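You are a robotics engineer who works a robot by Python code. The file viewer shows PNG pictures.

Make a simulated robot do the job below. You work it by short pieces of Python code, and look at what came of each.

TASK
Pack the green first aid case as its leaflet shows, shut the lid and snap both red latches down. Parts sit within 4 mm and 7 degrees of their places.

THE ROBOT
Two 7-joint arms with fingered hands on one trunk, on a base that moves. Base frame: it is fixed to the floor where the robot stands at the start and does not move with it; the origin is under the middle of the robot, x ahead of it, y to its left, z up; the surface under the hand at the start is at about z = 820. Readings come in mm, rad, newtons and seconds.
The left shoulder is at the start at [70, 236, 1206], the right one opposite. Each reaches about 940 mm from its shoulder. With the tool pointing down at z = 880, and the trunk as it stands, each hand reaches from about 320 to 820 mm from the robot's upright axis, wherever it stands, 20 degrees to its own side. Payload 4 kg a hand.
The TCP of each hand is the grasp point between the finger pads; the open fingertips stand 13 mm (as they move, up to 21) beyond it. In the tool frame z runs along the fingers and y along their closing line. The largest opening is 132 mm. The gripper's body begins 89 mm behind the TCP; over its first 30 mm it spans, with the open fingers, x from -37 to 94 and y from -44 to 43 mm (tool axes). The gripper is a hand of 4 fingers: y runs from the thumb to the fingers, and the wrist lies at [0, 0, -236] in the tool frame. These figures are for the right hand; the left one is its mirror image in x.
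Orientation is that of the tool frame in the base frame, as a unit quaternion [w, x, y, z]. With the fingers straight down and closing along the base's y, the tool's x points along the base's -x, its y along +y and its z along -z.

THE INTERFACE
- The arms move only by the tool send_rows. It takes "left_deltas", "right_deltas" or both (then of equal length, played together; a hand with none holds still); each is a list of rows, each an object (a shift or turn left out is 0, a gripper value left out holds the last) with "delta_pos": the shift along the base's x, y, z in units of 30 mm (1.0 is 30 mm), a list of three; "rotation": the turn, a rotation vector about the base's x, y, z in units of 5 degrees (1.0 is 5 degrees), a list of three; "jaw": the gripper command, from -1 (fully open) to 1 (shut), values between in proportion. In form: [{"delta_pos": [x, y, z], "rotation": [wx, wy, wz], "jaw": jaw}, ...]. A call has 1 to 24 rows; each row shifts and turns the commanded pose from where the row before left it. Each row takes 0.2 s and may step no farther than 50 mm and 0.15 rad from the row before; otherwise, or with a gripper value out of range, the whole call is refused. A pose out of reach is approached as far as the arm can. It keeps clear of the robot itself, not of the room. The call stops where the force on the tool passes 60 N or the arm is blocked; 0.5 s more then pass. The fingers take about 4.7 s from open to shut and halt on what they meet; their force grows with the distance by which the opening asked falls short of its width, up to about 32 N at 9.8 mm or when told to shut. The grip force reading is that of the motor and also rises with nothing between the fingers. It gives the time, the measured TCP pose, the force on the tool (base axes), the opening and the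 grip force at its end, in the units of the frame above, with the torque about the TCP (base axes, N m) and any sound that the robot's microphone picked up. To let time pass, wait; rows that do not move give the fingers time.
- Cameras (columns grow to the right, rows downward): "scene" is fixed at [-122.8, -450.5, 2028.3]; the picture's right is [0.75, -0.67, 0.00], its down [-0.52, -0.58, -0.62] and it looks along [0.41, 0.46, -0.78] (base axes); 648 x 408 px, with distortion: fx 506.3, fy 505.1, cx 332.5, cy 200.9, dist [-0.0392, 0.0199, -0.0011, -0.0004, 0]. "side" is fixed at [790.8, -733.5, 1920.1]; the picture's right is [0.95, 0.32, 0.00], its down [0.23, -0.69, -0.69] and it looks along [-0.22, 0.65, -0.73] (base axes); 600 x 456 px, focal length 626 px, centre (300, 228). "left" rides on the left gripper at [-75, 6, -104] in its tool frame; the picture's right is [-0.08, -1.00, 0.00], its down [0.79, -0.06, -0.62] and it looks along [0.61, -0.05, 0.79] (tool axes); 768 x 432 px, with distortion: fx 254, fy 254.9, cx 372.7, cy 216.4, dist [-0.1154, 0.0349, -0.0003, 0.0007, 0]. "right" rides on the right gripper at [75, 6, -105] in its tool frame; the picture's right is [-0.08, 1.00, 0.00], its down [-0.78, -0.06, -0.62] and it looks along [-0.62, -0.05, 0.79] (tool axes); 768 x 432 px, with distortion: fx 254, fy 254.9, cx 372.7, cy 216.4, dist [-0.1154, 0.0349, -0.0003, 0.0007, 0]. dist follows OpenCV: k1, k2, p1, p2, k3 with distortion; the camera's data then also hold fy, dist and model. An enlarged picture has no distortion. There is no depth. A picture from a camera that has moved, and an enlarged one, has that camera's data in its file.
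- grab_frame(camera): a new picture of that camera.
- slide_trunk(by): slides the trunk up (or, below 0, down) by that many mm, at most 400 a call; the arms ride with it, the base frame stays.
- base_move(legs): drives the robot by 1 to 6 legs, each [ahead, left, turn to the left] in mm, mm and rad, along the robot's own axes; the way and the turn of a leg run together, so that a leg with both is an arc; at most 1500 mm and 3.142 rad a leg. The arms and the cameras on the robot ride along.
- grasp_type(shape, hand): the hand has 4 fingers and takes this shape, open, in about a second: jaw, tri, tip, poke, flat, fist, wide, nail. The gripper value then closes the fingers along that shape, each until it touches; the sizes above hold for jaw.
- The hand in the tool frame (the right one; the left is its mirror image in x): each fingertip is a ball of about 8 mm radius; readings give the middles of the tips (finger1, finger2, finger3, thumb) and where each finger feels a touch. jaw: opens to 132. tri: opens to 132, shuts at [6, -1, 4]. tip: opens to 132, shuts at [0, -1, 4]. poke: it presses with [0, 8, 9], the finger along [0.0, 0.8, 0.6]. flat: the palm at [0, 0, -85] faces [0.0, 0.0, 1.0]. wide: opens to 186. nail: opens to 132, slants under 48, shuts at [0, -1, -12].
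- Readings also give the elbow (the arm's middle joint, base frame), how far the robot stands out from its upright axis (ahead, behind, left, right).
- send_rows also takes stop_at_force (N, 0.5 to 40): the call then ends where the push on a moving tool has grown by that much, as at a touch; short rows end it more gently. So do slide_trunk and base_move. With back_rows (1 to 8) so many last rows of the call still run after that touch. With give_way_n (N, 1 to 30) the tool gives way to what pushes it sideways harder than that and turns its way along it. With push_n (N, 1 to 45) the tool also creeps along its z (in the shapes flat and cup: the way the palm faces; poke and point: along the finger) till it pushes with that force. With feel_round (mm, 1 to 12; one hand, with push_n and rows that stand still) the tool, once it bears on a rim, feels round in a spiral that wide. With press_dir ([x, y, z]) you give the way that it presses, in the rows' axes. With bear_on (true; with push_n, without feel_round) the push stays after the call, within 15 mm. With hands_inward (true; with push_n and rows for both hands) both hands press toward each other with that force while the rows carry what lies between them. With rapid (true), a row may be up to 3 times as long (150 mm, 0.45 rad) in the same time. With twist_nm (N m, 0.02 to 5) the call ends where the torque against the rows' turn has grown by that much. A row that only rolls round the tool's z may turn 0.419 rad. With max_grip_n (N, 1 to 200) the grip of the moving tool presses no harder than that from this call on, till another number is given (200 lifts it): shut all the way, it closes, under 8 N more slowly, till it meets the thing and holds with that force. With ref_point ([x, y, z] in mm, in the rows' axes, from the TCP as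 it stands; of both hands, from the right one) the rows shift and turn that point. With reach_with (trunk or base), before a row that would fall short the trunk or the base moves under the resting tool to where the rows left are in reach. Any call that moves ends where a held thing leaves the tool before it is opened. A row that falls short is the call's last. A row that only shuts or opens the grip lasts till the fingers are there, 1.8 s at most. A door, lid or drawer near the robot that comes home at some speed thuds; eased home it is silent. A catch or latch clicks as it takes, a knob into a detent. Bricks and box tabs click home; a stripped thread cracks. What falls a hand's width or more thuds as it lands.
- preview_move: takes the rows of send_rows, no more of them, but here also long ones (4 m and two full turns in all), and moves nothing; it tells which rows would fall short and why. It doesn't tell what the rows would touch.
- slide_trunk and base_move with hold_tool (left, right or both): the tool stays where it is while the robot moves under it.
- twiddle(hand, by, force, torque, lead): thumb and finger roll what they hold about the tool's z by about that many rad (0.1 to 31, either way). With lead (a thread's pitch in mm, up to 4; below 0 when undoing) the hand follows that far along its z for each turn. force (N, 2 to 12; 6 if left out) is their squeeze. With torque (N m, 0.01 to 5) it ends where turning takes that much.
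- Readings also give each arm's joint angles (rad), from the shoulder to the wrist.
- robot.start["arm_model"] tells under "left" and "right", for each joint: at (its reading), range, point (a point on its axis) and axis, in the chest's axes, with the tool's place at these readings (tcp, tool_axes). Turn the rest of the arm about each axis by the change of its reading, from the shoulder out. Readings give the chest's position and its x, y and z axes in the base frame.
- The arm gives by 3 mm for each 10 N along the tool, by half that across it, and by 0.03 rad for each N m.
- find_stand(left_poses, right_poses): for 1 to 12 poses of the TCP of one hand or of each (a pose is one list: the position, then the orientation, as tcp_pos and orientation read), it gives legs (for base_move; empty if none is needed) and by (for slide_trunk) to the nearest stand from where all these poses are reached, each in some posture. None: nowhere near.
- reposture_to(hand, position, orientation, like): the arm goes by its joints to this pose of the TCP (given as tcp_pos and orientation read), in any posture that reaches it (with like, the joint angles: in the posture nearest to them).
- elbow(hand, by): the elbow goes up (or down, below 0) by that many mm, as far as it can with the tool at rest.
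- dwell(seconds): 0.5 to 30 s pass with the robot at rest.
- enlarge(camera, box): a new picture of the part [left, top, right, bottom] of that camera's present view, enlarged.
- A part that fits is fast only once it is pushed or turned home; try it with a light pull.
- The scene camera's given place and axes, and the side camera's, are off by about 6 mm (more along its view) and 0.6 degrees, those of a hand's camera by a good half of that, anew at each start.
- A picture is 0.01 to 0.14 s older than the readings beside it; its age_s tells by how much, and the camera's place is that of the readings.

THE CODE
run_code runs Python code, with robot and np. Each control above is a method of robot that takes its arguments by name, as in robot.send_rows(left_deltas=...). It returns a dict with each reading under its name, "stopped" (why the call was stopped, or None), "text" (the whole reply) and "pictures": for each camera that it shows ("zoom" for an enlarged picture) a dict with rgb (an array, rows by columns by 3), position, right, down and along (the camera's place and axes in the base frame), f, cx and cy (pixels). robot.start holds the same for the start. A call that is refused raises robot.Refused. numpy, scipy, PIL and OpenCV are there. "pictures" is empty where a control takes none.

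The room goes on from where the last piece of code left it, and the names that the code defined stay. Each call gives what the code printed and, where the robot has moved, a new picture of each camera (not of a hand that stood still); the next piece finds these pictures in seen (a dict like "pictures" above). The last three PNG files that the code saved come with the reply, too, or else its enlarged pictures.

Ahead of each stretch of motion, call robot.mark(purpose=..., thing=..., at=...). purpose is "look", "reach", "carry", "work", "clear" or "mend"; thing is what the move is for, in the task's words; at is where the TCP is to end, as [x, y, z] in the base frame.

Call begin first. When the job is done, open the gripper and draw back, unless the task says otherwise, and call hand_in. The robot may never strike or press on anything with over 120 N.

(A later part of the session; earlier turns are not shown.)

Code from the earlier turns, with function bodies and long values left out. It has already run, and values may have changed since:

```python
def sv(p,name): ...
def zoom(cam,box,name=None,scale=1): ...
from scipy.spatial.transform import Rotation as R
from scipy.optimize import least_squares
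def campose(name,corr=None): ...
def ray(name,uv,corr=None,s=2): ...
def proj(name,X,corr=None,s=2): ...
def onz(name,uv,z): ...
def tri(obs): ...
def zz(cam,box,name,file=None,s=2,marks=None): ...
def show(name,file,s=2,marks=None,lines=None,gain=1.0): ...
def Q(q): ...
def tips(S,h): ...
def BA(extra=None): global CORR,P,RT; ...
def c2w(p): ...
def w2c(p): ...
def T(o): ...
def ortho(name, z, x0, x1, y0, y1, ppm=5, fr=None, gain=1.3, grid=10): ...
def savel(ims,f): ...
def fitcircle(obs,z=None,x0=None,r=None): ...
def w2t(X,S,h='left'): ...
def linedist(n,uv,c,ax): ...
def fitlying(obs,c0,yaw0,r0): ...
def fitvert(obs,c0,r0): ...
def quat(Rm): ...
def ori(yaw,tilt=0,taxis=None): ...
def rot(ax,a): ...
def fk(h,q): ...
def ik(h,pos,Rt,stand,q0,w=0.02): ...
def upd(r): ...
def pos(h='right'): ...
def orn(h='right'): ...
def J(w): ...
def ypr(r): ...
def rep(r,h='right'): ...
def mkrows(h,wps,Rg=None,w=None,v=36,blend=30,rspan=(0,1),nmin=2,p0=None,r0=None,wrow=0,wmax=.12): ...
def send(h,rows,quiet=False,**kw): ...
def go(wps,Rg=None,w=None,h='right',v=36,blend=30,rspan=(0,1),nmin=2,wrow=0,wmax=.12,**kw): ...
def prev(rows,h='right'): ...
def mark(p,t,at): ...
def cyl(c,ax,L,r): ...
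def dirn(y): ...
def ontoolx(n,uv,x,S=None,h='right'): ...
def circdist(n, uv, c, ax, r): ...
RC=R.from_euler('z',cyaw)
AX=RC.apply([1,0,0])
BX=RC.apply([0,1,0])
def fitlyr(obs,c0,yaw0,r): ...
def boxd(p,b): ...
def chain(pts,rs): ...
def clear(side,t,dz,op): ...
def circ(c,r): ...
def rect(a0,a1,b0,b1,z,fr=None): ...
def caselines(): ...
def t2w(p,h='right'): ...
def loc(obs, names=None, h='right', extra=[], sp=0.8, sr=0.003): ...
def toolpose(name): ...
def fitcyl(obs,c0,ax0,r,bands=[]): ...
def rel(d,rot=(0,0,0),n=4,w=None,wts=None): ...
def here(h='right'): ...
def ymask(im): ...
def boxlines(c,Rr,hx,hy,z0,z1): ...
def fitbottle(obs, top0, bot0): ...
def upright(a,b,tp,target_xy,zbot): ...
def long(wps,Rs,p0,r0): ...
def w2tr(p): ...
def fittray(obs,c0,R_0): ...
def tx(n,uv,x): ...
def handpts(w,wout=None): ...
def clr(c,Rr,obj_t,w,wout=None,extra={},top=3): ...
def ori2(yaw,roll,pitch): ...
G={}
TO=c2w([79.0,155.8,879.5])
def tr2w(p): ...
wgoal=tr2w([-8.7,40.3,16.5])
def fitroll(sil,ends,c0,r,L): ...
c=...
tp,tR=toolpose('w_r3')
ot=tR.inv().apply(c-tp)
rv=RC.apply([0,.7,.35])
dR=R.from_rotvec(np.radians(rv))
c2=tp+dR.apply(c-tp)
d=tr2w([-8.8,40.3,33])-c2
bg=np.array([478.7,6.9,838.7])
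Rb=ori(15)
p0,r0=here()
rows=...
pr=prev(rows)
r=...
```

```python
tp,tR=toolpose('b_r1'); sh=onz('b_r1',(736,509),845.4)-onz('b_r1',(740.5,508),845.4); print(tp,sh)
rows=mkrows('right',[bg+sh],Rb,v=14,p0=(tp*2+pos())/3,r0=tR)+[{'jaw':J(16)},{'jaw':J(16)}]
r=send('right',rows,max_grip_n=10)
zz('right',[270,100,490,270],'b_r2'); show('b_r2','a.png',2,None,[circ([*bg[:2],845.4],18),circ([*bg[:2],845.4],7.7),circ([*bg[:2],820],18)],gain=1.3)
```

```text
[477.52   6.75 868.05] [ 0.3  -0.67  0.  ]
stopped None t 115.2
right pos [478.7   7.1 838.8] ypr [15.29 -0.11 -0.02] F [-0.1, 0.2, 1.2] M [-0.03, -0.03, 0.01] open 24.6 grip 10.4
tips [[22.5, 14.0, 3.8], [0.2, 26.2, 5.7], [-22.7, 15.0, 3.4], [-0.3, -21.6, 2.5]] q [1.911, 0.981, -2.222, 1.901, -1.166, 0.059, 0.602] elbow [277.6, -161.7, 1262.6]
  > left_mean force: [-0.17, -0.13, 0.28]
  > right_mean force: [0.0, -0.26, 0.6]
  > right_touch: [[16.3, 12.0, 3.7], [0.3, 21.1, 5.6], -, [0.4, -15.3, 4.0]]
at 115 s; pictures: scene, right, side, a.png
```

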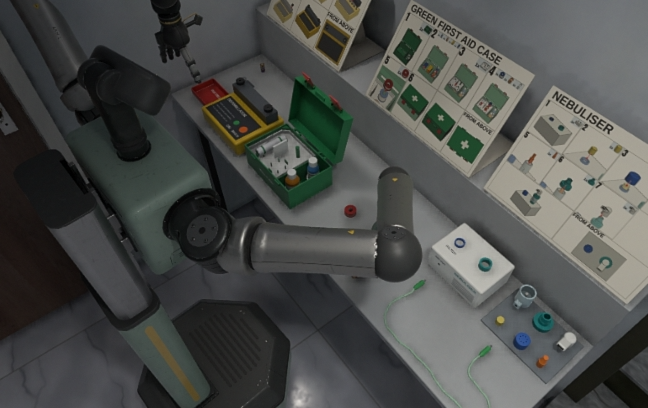

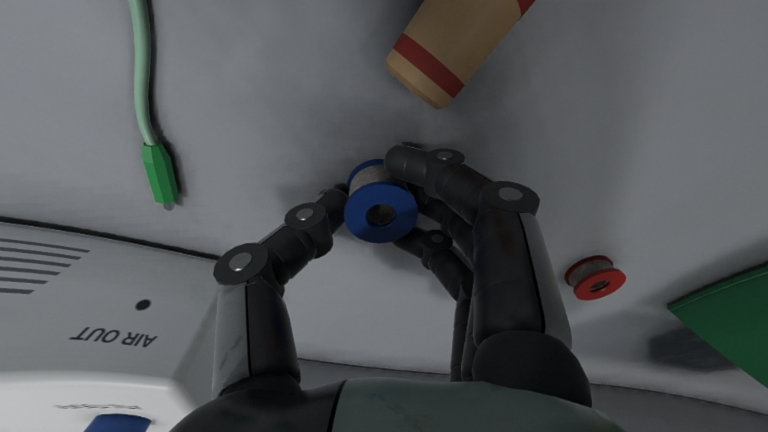

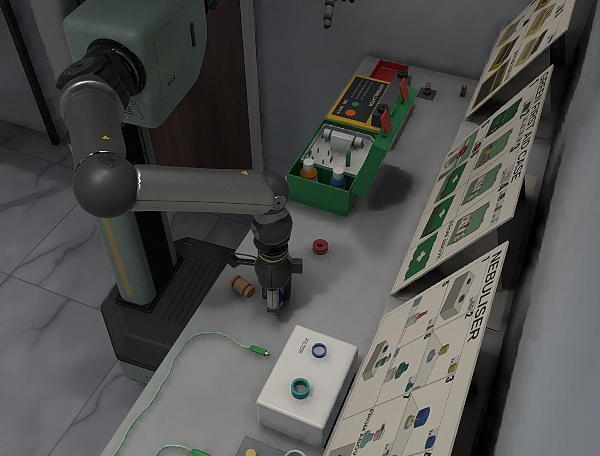

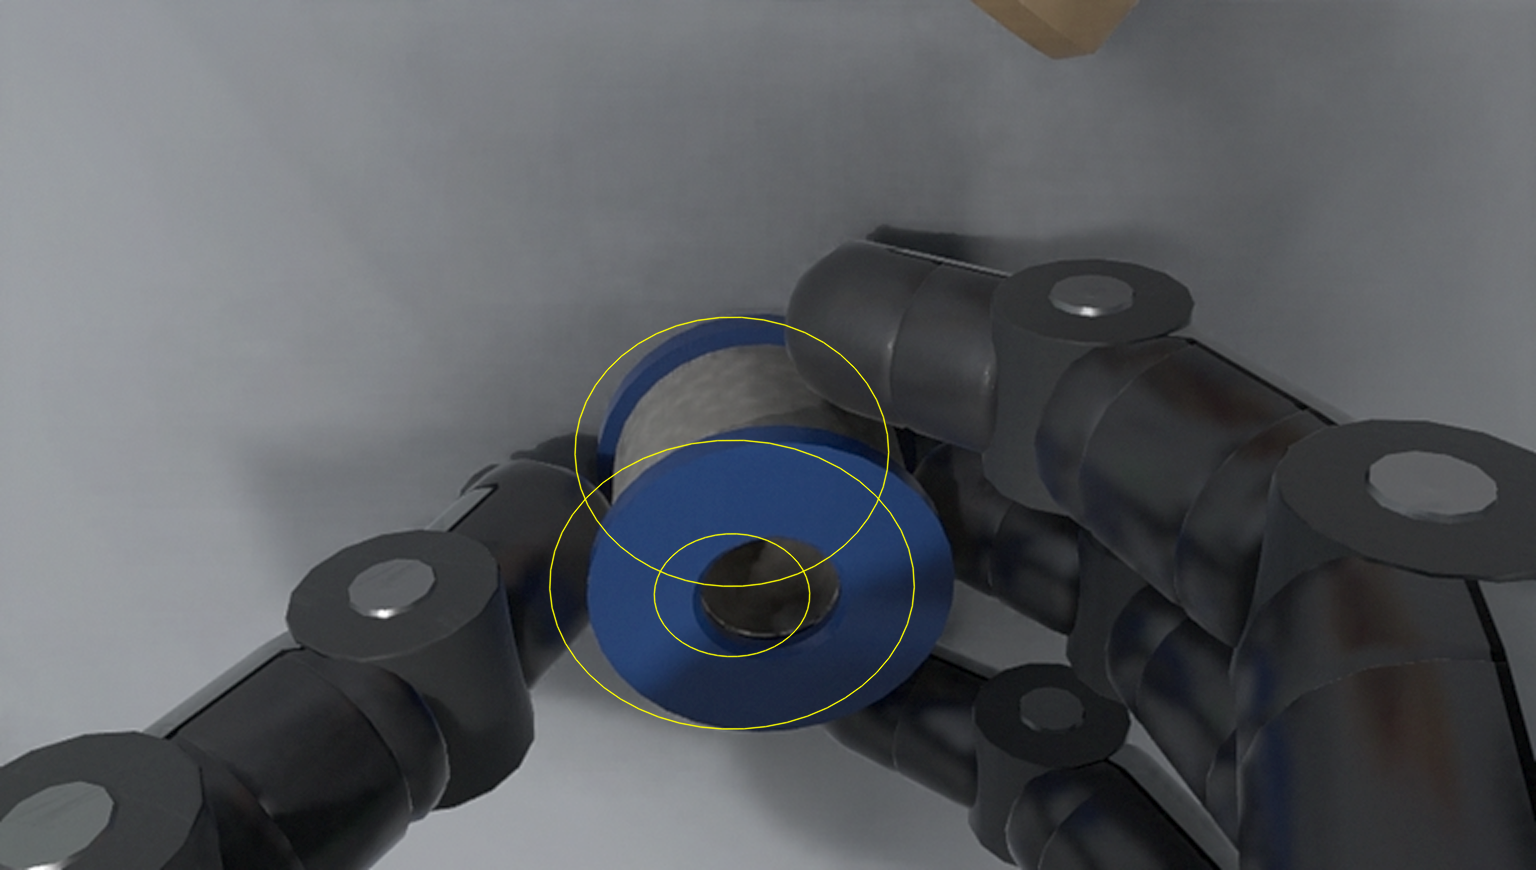

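```python
post=c2w([114.5,116.0,926.2]); P['t_post']=post
Rb2=ori(88)*R.from_euler('x',0,degrees=True); Rb2=R.from_rotvec(np.radians(1.5)*dirn(88))*Rb2
b_t=np.array([0,2.6,18.7])
tgt=post*[1,1,0]+[0,0,883]-Rb2.apply(b_t); hov=tgt+[0,0,49]
mark('carry','blue tape spool',tgt)
p0,r0=here()
rows=mkrows('right',[p0+[0,5,60],[478,260,975],[490,340,975],[hov[0],hov[1],975],hov],Rb2,blend=[45,50,40,22],rspan=(.05,.92),v=36,p0=p0,r0=r0)
pr=prev(rows)
if 'every row' in pr['text']:
    r=send('right',rows)
    zz('right',[200,40,560,300],'b_r3'); show('b_r3','a.png',2,list(G.values()),caselines()[:1]+[circ(post*[1,1,0]+[0,0,883],5.8)],gain=1.5)
    zz('side',[318,122,378,172],'b_s');show('b_s','b.png',2,None,[circ(post*[1,1,0]+[0,0,z],18) for z in(932,957.4)],gain=1.5)
    zz('scene',[255,115,343,185],'b_c');show('b_c','c.png',2,None,[circ(post*[1,1,0]+[0,0,z],18) for z in(932,957.4)],gain=1.3)
```

```text
17 every row is in reach
right fingertips at the last pose, as now bent (base frame): [[505.0, 403.0, 946.0], [494.0, 427.0, 944.0], [506.0, 449.0, 946.0], [542.0, 425.0, 946.0]]
stopped None t 119.1
right pos [520.8 428.4 948.4] ypr [87.89 -0.21  1.54] F [0.1, 0.2, 0.0] M [0.05, 0.02, -0.01] open 23.1 grip 10.3
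tips [[22.5, 14.0, 3.8], [0.2, 26.2, 5.7], [-22.7, 15.0, 3.4], [-0.1, -21.5, 4.2]] q [1.984, -0.093, -1.991, 1.396, -1.18, 0.508, -0.04] elbow [386.6, 171.3, 1333.4]
  > right_touch: [[16.1, 12.3, 3.9], [0.6, 20.2, 5.3], -, [-0.4, -15.3, 4.1]]
at 119 s; pictures: scene, right, side, a.png, b.png, c.png
```

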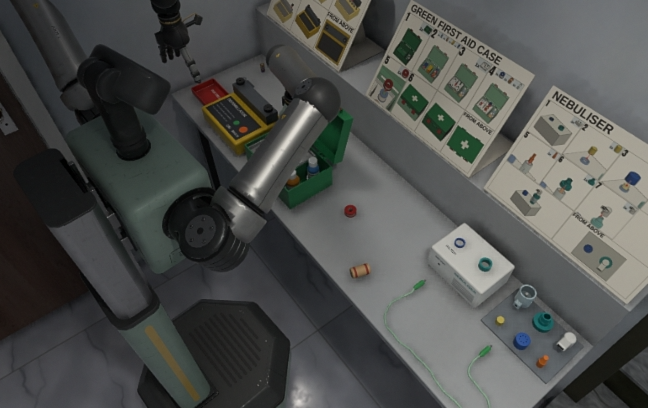

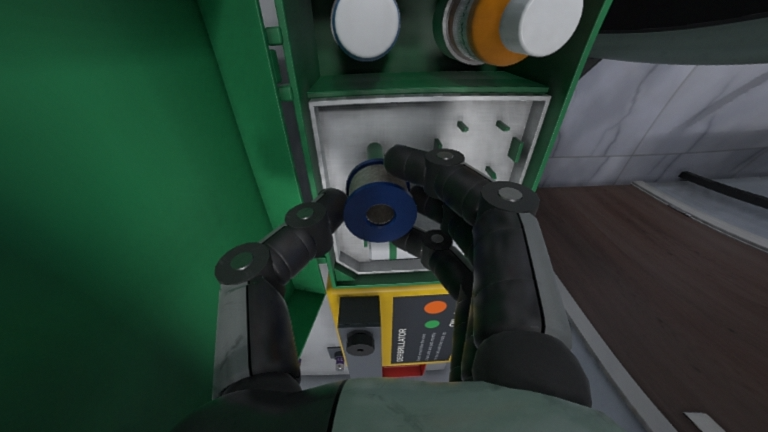

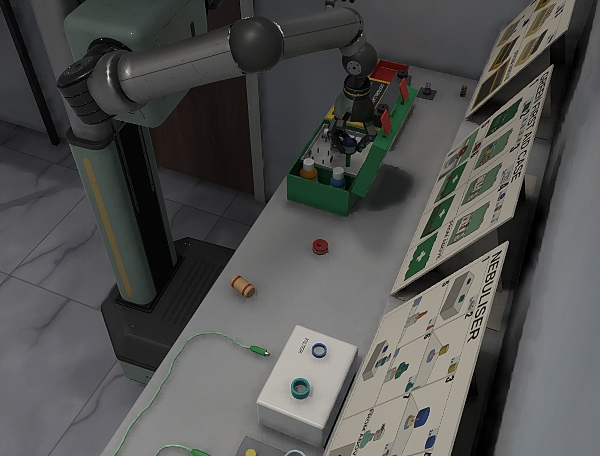

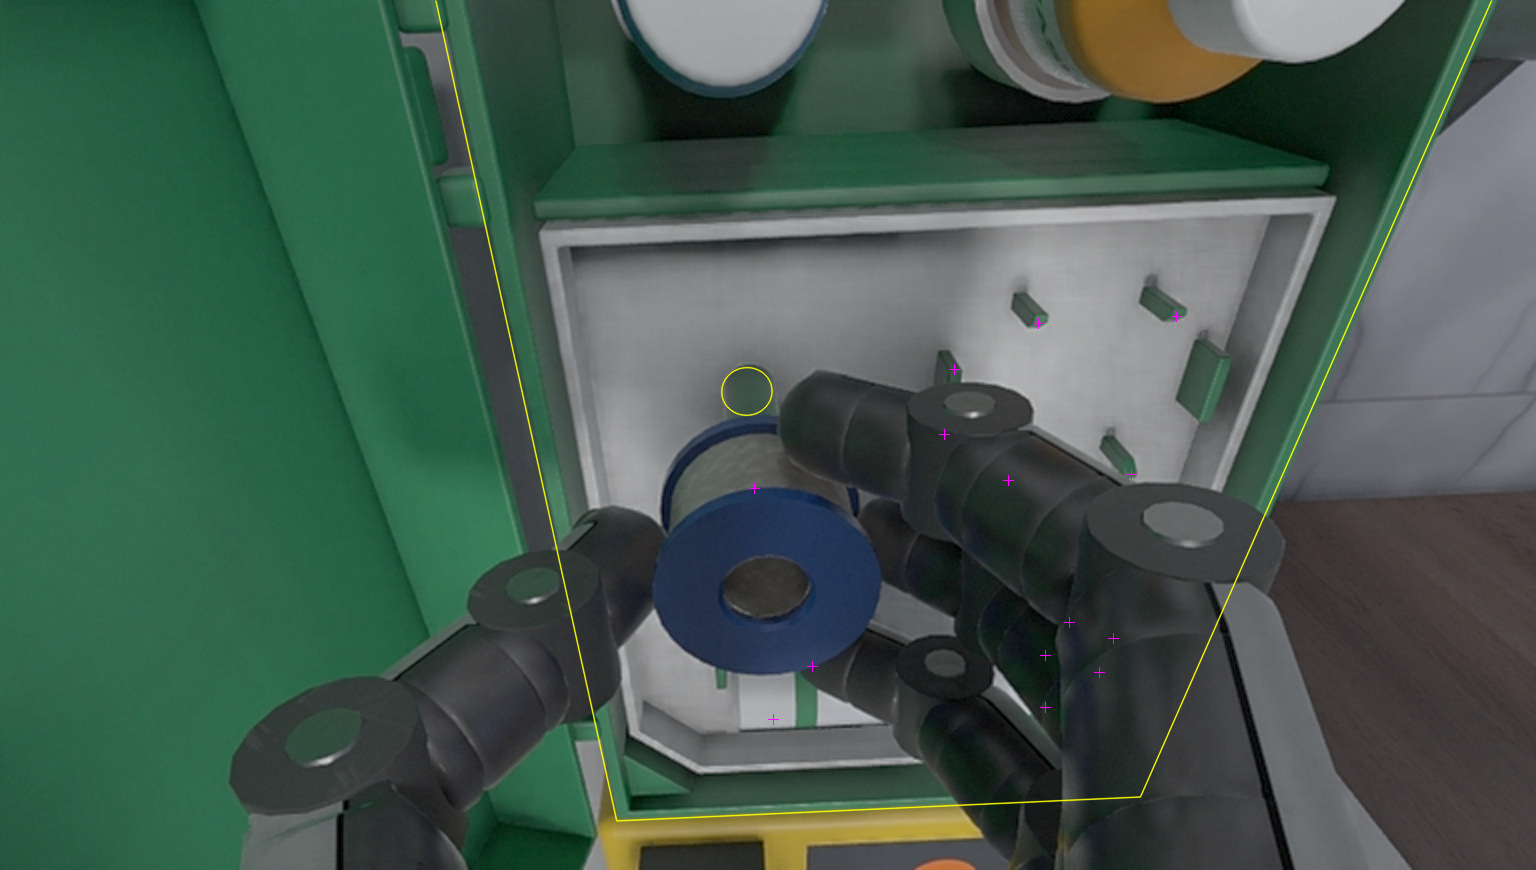

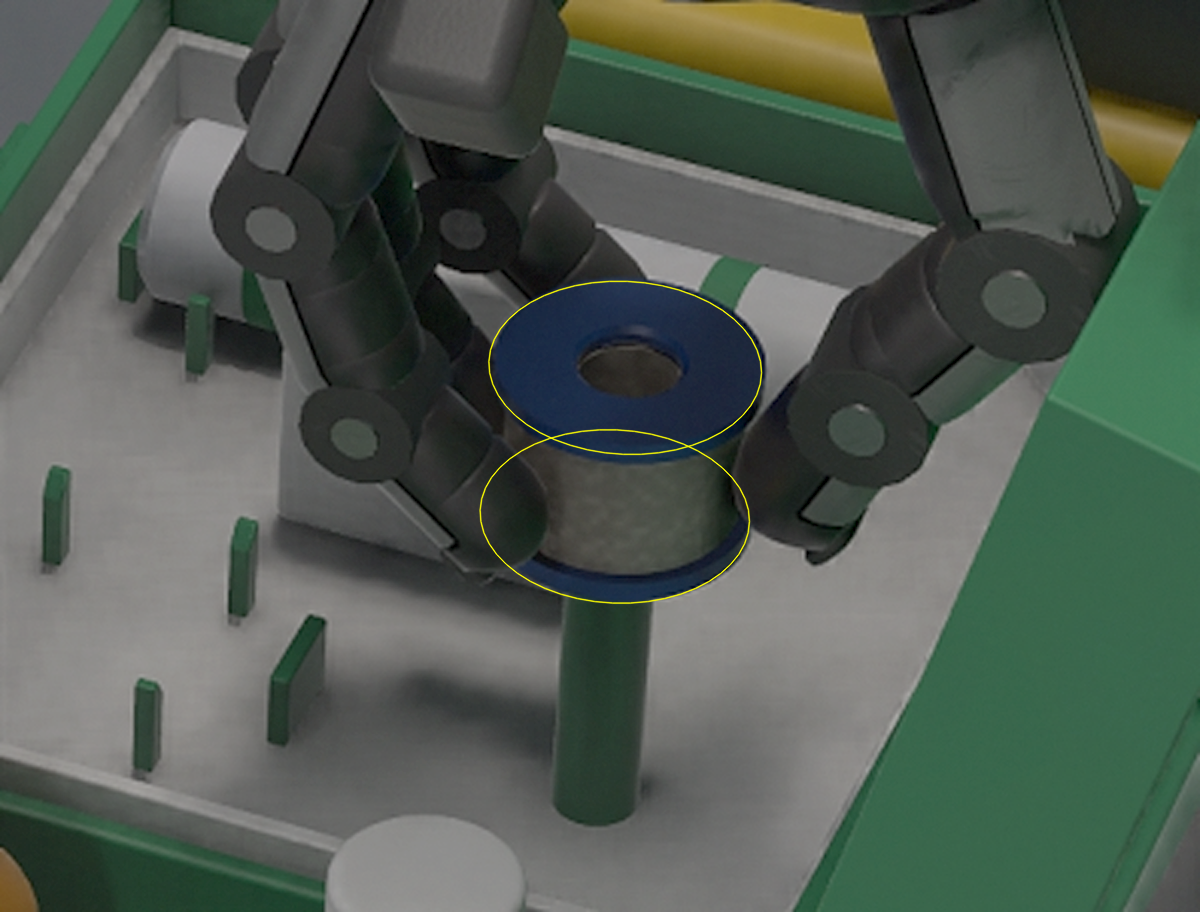

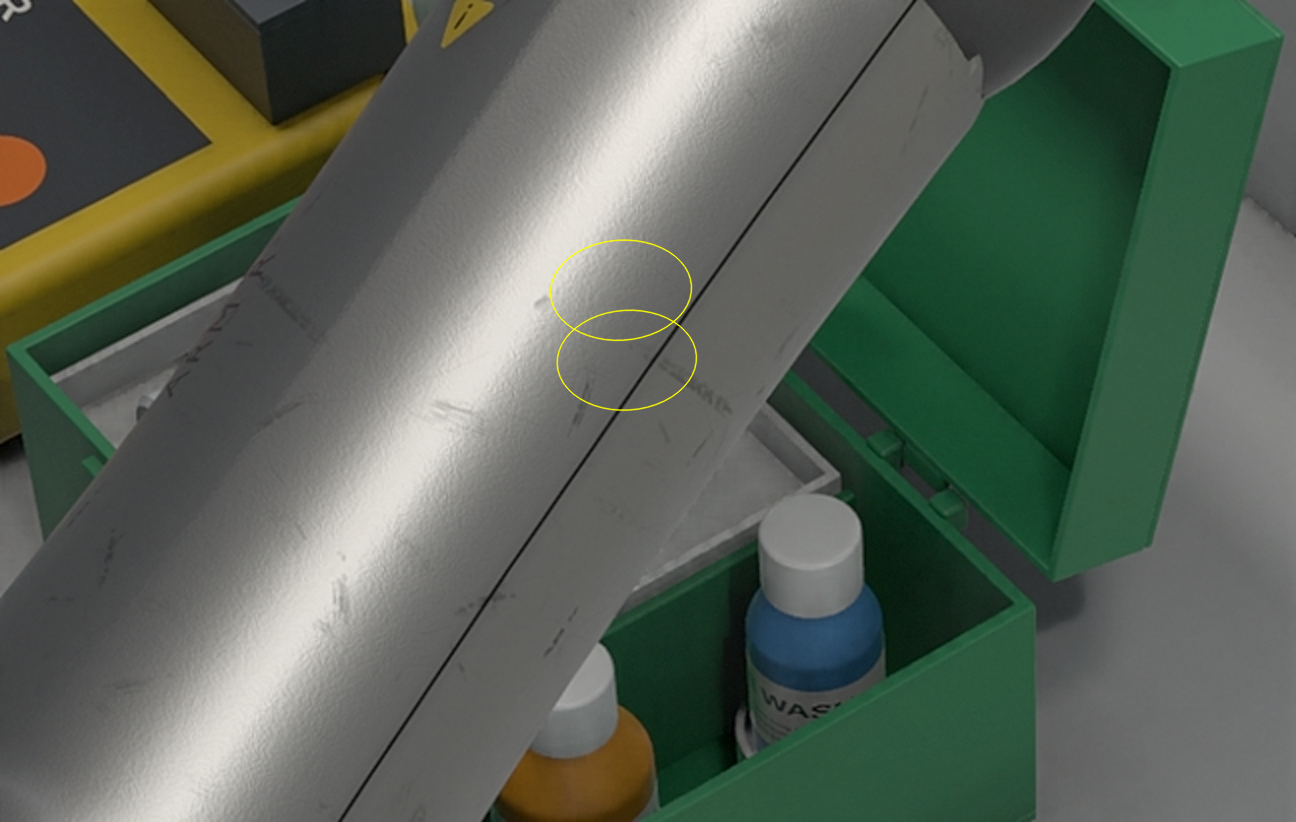

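```python
P['t_BR']=tr2w([75.1,-78.75,16.6]);P['t_FR']=tr2w([-75.1,-78.75,16.6])
x=loc([('b_r3',uv,k) for k,uv in {'t_BR':(540,231),'t_FR':(1337,197),'t_nFR':(1180,312),'t_nBR':(1040,319),'t_nFL':(1131,469),'cBL':(619,822),'t_nsBR':(957,368)}.items()])
def fitspool(obs,top0,h,zs=.7):
    def g(x):
        ax=np.array([x[3],x[4],1]); return top0+x[:3],ax/np.linalg.norm(ax)
    def f(x):
        c,ax=g(x); out=[]
        for n,uv,lev,r in obs:
            o,d=ray(n,uv); cc=c-ax*lev*h; X=o+d*((cc-o)@ax)/(d@ax)
            out+= [np.linalg.norm(X-cc)-r] if r else list((X-cc)[:2])
        return list(np.array(out)/.3)+[x[2]/zs,x[3]/.06,x[4]/.06]
    s=least_squares(f,np.zeros(5)); c,ax=g(s.x); print('res',np.round(s.fun[:-3]*.3,1)); print('top',w2c(c),'bottom',w2c(c-ax*h),'post',w2c(post)); return c,c-ax*h
tp,tR=toolpose('b_r3'); print(w2c(tp))
ob=[('b_r3',uv,0,18) for uv in [(654,587),(881,580),(770,673)]]+[('b_r3',(767,590),0,0)]+[('b_r3',uv,1,18) for uv in [(662,505),(690,447),(755,419)]]+[('b_s',(633,361),0,0),('b_s',(766,365),0,18),('b_s',(630,278),0,18),('b_s',(620,602),1,18),('b_s',(749,530),1,18)]
a,b=fitspool(ob,tp+[-2.6,0,6.7],25.4)
```

```text
hand error [0.94 0.19 0.45] [-0.1   0.09 -0.03] res [0.98 0.54 0.45 0.46 0.96 0.71 0.21]
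[117.51 117.73 949.27]
res [-0.   0.1 -0.2  0.  -0.3  0.3 -0.2 -0.2  0.1  0.7 -0.1 -0.   0.5 -0.3]
top [114.52 118.47 955.99] bottom [114.21 118.5  930.6 ] post [114.5 116.  926.2]
at 119 s; pictures: none, as the robot has not moved
```

```python
rows=rel(RC.apply([.1,-2.2,-1.5]),n=1)+rel([0,0,-49],wts=[3,3,4,5,5,5,5,5,4,4,2,2,2])
r=send('right',rows,stop_at_force=2.5)
zz('right',[200,40,560,300],'b_r4'); show('b_r4','a.png',2,None,None,gain=1.6)
zz('side',[318,132,378,182],'b_s');show('b_s','b.png',2,None,[circ(post*[1,1,0]+[0,0,z],18) for z in(883,908.4)],gain=1.5)
```

```text
stopped stopped in row 14 (right hand): the force on the tool changed by as much as was asked; the commanded pose now lies on the row's line, as far along as the tool got t 122.4
right pos [520.4 424.2 902.5] ypr [87.89 -0.21  1.54] F [-0.1, -0.1, 0.3] M [-0.02, -0.01, 0.03] open 22.8 grip 9.7
tips [[22.5, 14.0, 3.8], [0.2, 26.2, 5.7], [-22.7, 15.0, 3.4], [-0.1, -21.5, 4.2]] q [1.901, -0.096, -2.028, 1.395, -1.136, 0.431, -0.033] elbow [398.0, 173.2, 1306.1]
  > right_touch: [[16.4, 12.1, 4.5], [0.4, 21.0, 6.3], -, [-0.2, -14.9, 4.1]]
at 122 s; pictures: scene, right, side, a.png, b.png
```

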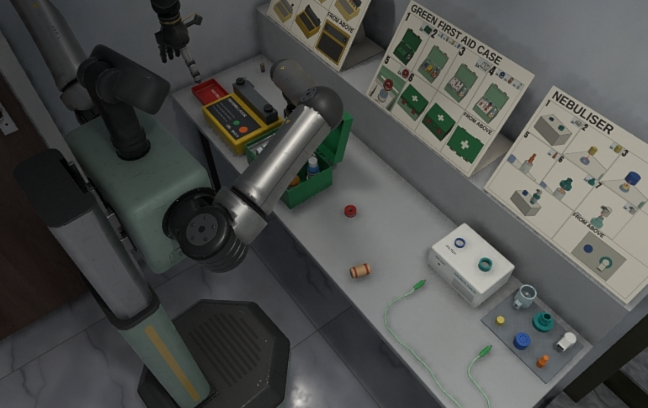

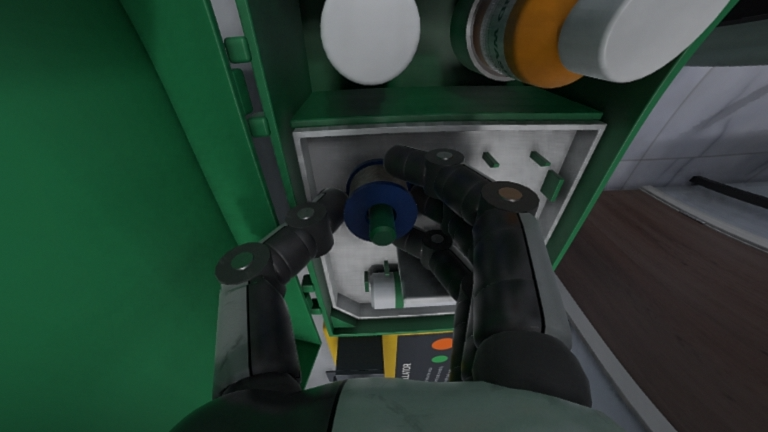

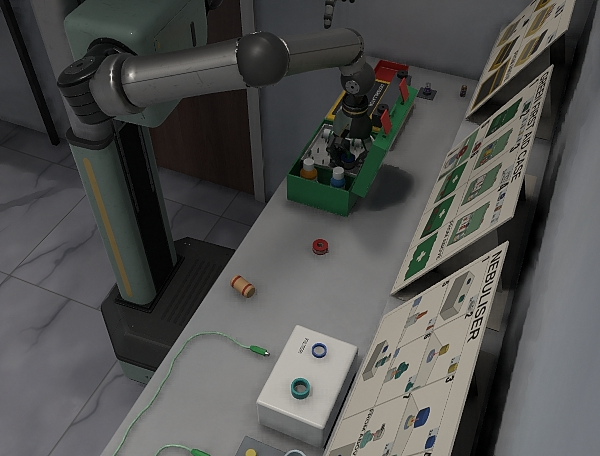

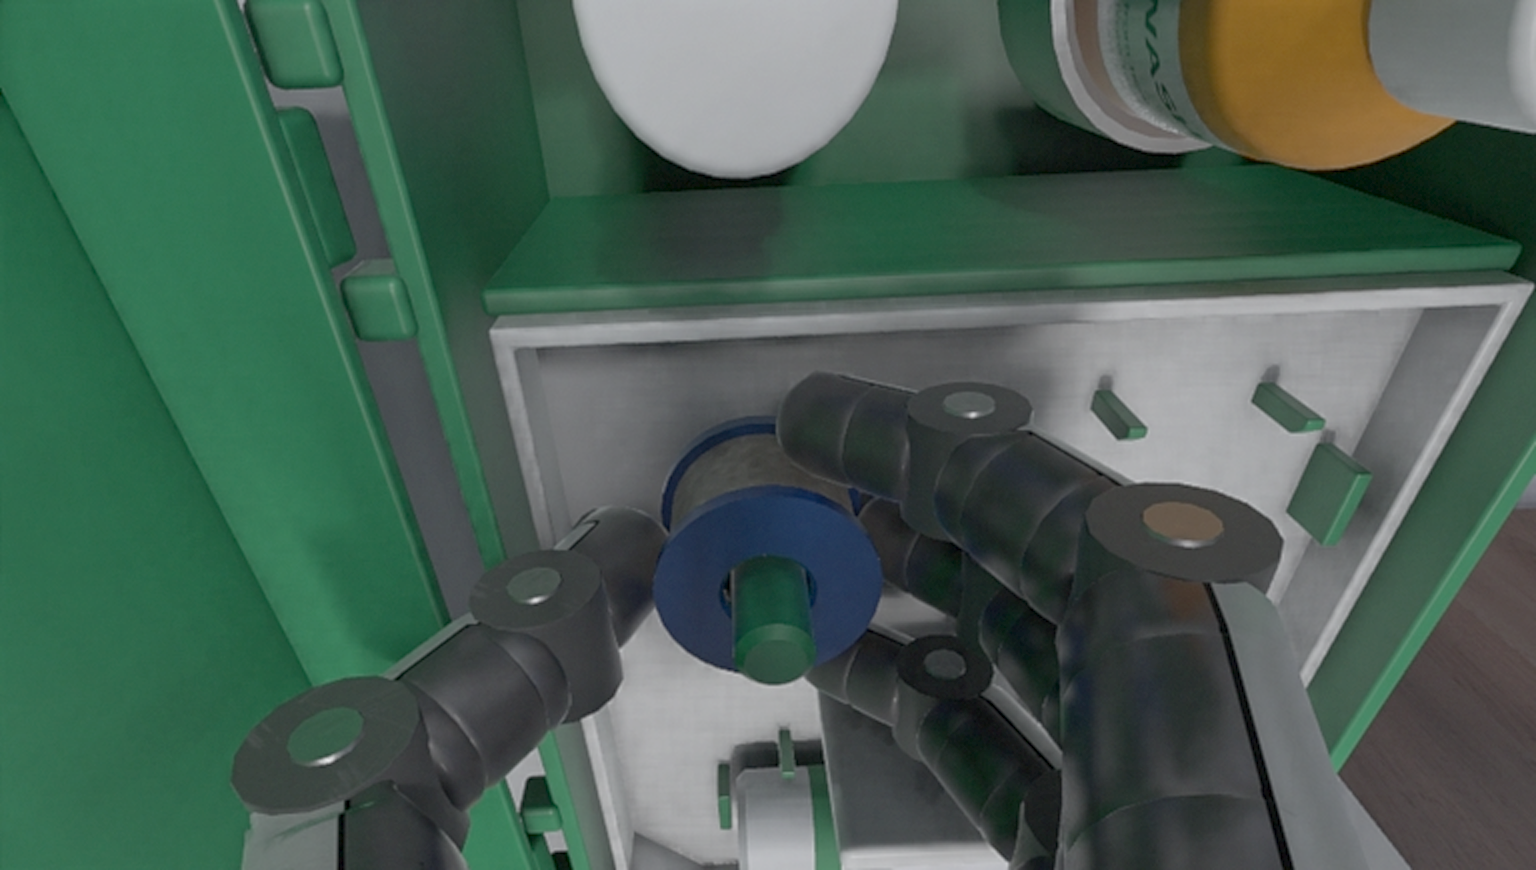

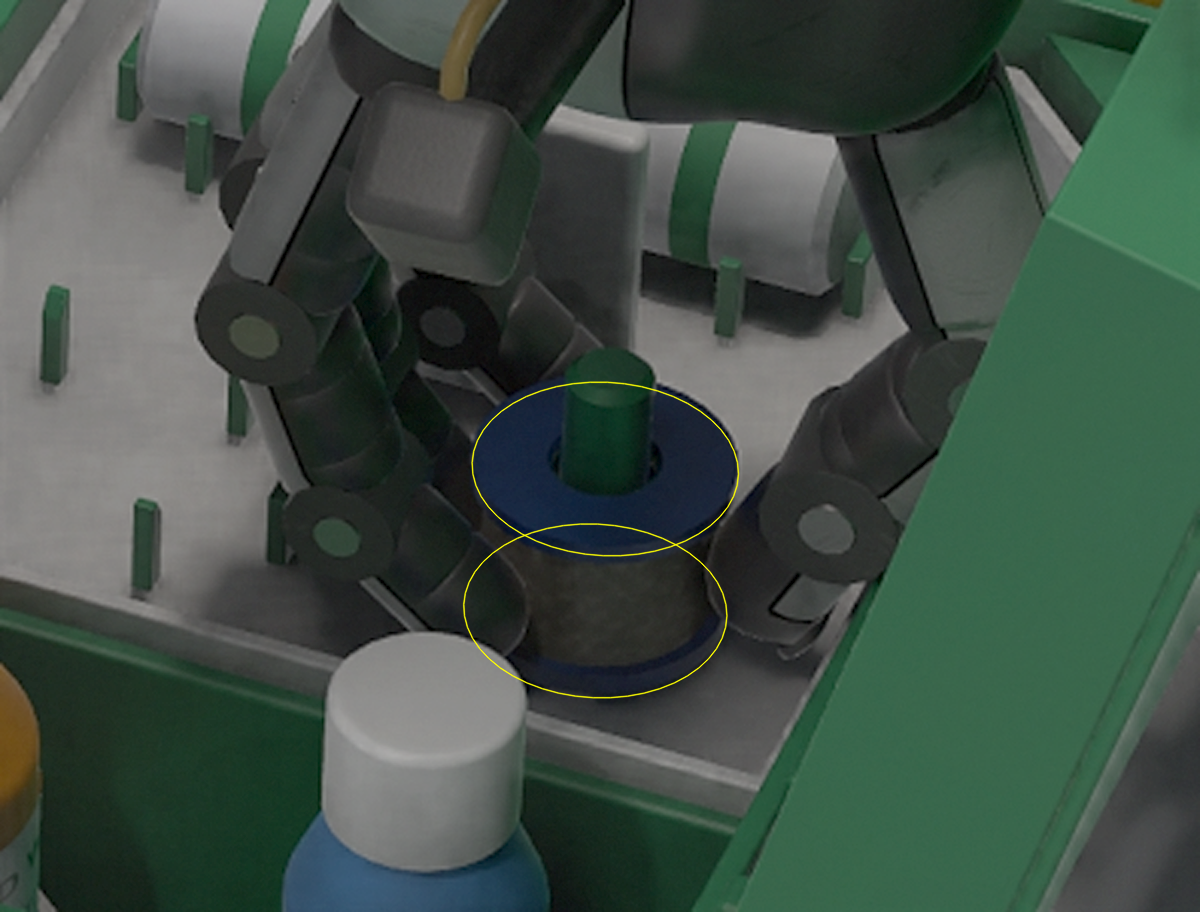

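```python
p0,r0=here()
mark('clear','blue tape spool',p0+[-4,0,40])
r=send('right',[{'jaw':J(30)}]+rel(RC.apply([-3.7,0,1.5]),n=2,w=39.5)+[{'jaw':J(39.5)}]+rel([0,0,36],wts=[1,2,3]),quiet=False)
assert not r['stopped']
nc=np.array([397.0,23.0,834.8]); ny=-24.3; Rn=ori(180+ny)
ng=nc-Rn.apply([0,-.7,8.5])
mark('reach','tan bandage roll',ng)
p0,r0=here()
rows=mkrows('right',[p0+[-10,-5,34],[470,330,972],[440,230,968],ng+[0,0,75],ng+[0,0,29]],Rn,w=50,blend=[20,40,50,40],wrow=1,v=38,rspan=(.12,.93),p0=p0,r0=r0)
pr=prev(rows)
if 'every row' in pr['text']:
    r=send('right',rows)
    zz('right',[230,60,530,280],'n_r1'); show('n_r1','a.png',2,None,cyl(nc,dirn(ny),48,15),gain=1.2)
    zz('side',[290,115,380,190],'w_s');show('w_s','b.png',2,list(G.values()),[circ(post*[1,1,0]+[0,0,z],18) for z in(883,908.4)],gain=1.3)
```

```text
stopped None t 125.6
right pos [515.5 424.1 941.2] ypr [87.97 -0.13  1.62] F [0.4, 0.3, -0.5] M [0.02, -0.01, -0.04] open 39.3 grip 0.0
tips [[23.7, 27.4, 5.3], [0.3, 28.0, 4.6], [-22.7, 26.9, 4.6], [-0.1, -29.8, 4.0]] q [1.963, -0.077, -1.981, 1.422, -1.183, 0.476, -0.031] elbow [394.3, 170.7, 1330.4]
16 every row is in reach
right fingertips at the last pose, as now bent (base frame): [[408.0, -13.0, 867.0], [387.0, -4.0, 867.0], [366.0, 6.0, 867.0], [411.0, 49.0, 868.0]]
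stopped None t 130.0
right pos [399.5  22.3 872.2] ypr [155.65   0.36   0.04] F [0.2, -0.2, 0.5] M [-0.04, -0.01, -0.03] open 49.5 grip 0.0
tips [[23.0, 33.1, 4.6], [0.7, 32.8, 4.6], [-22.9, 33.5, 4.6], [-0.5, -33.6, 4.3]] q [2.093, 1.115, -2.292, 2.234, -1.243, 0.019, -1.679] elbow [230.3, -186.5, 1278.0]
at 130 s; pictures: scene, right, side, a.png, b.png
```

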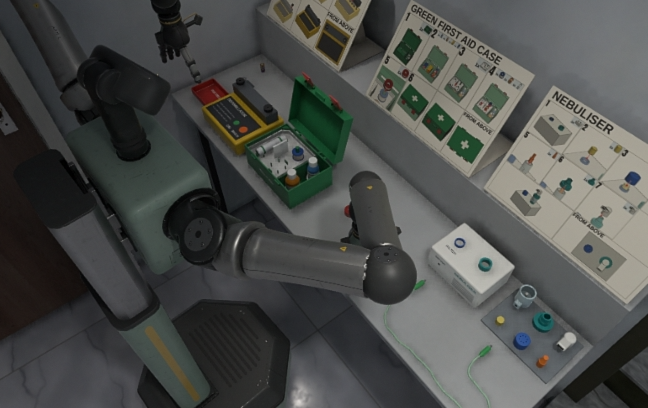

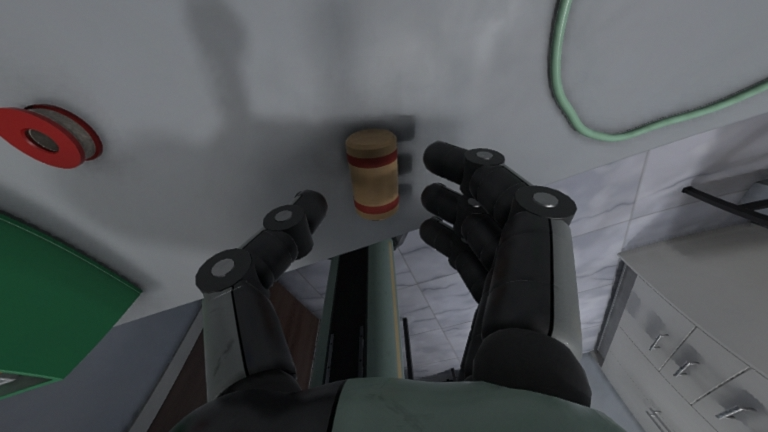

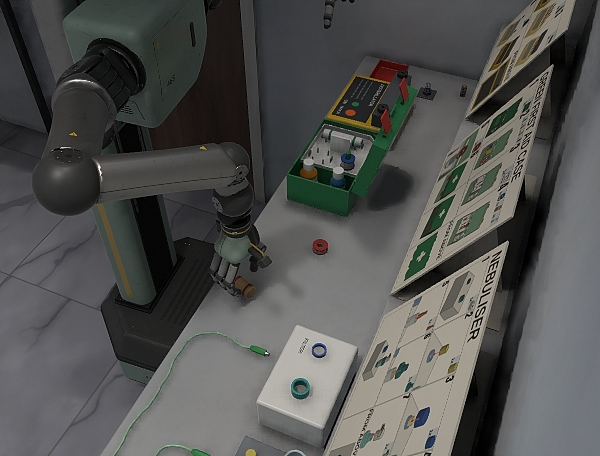

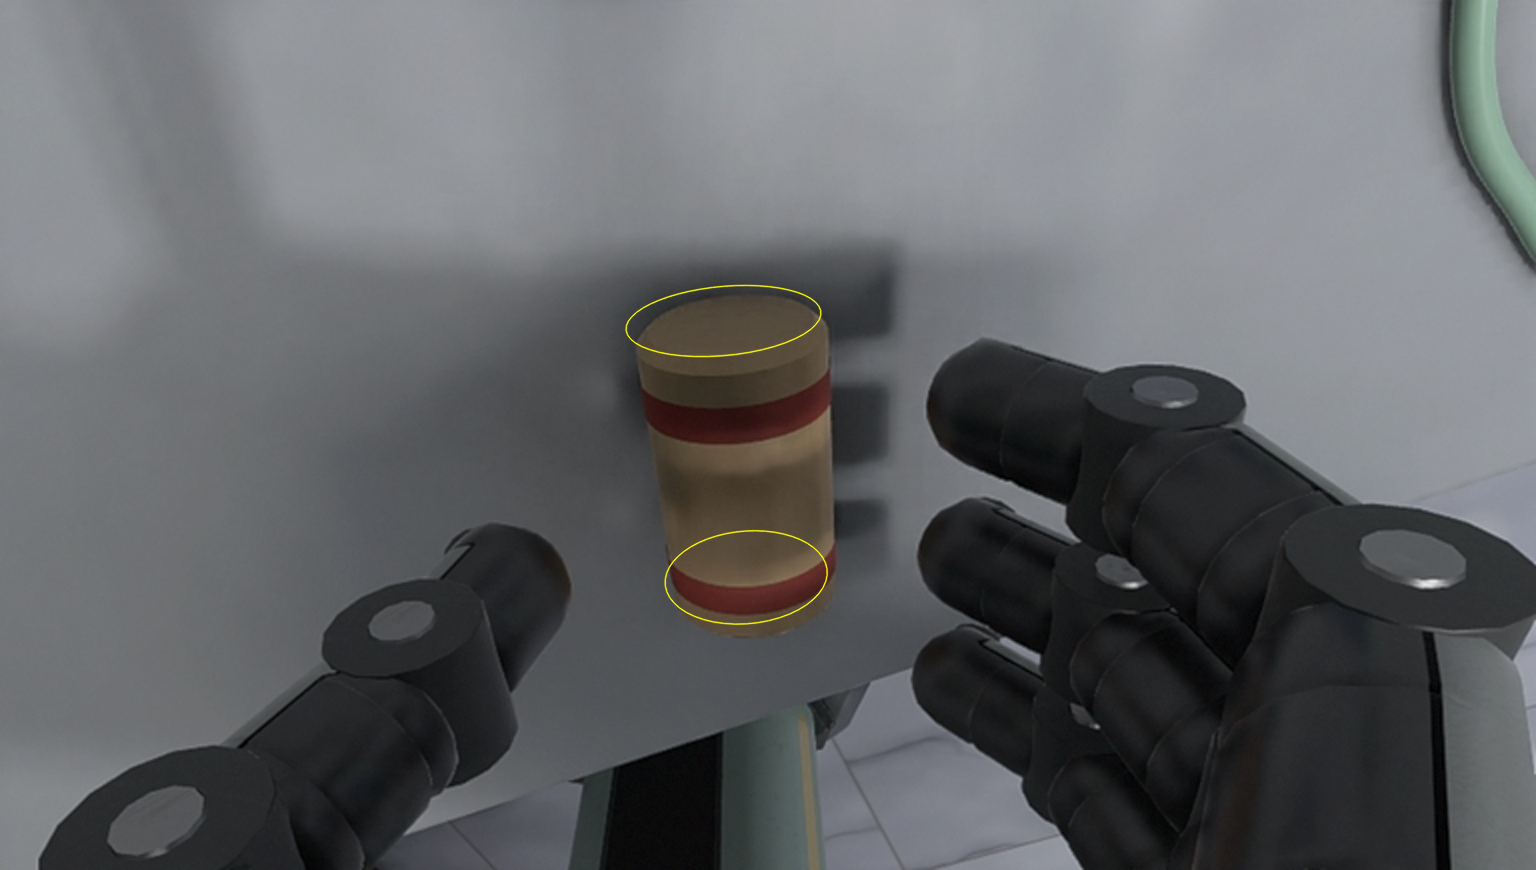

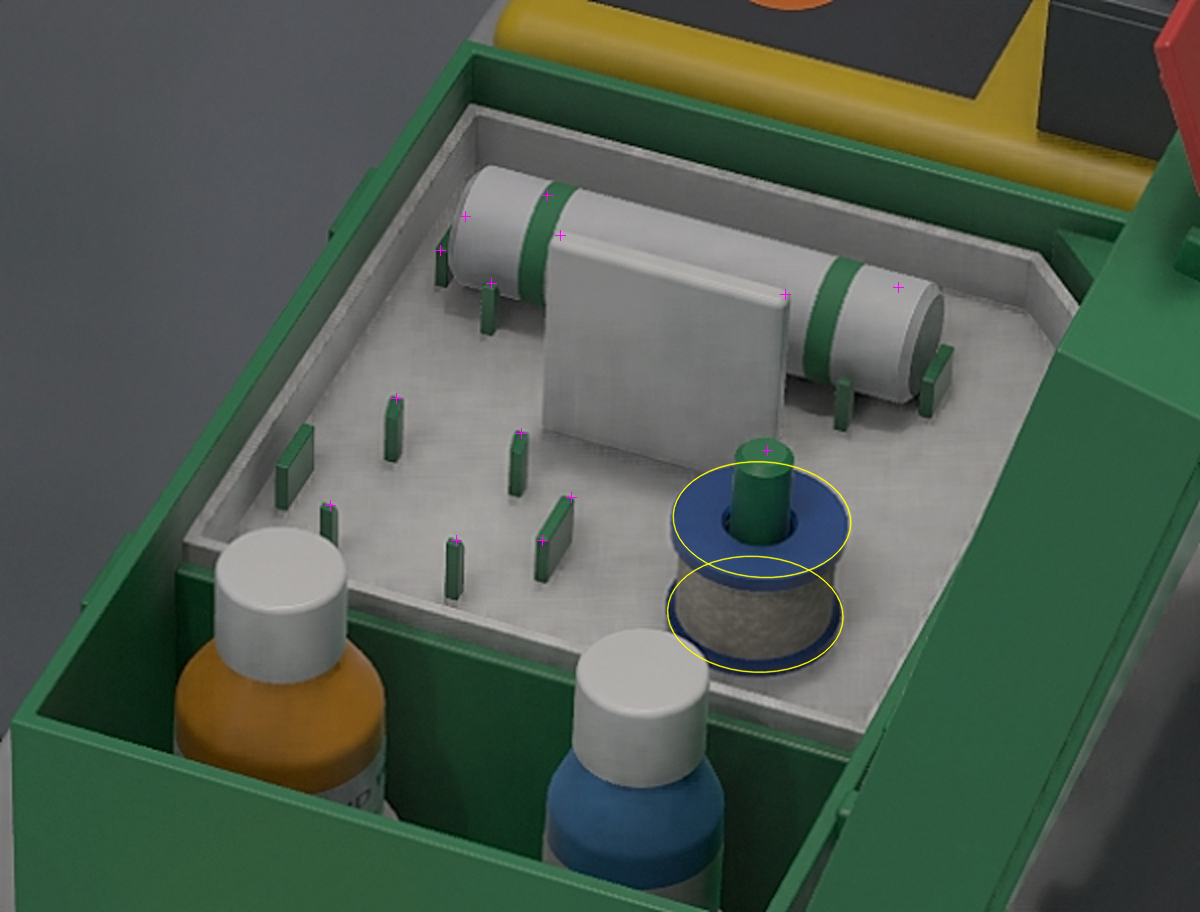

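```python
tp,tR=toolpose('n_r1'); sh=(onz('n_r1',(733,334),834.8)-onz('n_r1',(724,321),834.8)+onz('n_r1',(753,587),834.8)-onz('n_r1',(746,577),834.8))/2; print(tp,sh)
rows=mkrows('right',[ng+sh],Rn,v=14,p0=tp,r0=tR)+[{'jaw':J(18)},{'jaw':J(18)}]
r=send('right',rows,max_grip_n=11)
zz('right',[230,60,530,280],'n_r2'); show('n_r2','a.png',2,None,cyl(nc,dirn(ny),48,15),gain=1.3)
```

```text
[396.47  22.12 872.46] [-2.55 -0.14  0.  ]
stopped None t 132.4
right pos [395.6  21.  843.4] ypr [155.51  -0.36  -0.04] F [0.1, 0.0, -0.3] M [0.01, 0.01, 0.02] open 28.1 grip 10.7
tips [[22.7, 21.8, 5.1], [0.2, 21.7, 5.6], [-23.4, 22.1, 5.5], [-0.3, -21.0, 2.8]] q [1.962, 1.126, -2.246, 2.203, -1.215, -0.047, -1.709] elbow [235.2, -190.4, 1260.7]
  > left_mean force: [0.11, -0.15, -0.03]
  > right_mean force: [-0.28, -0.19, 0.3]
  > right_touch: [[23.0, 14.6, 5.7], [-0.2, 14.7, 6.1], [-23.2, 16.3, 5.9], [0.1, -13.7, 4.4]]
at 132 s; pictures: scene, right, side, a.png
```

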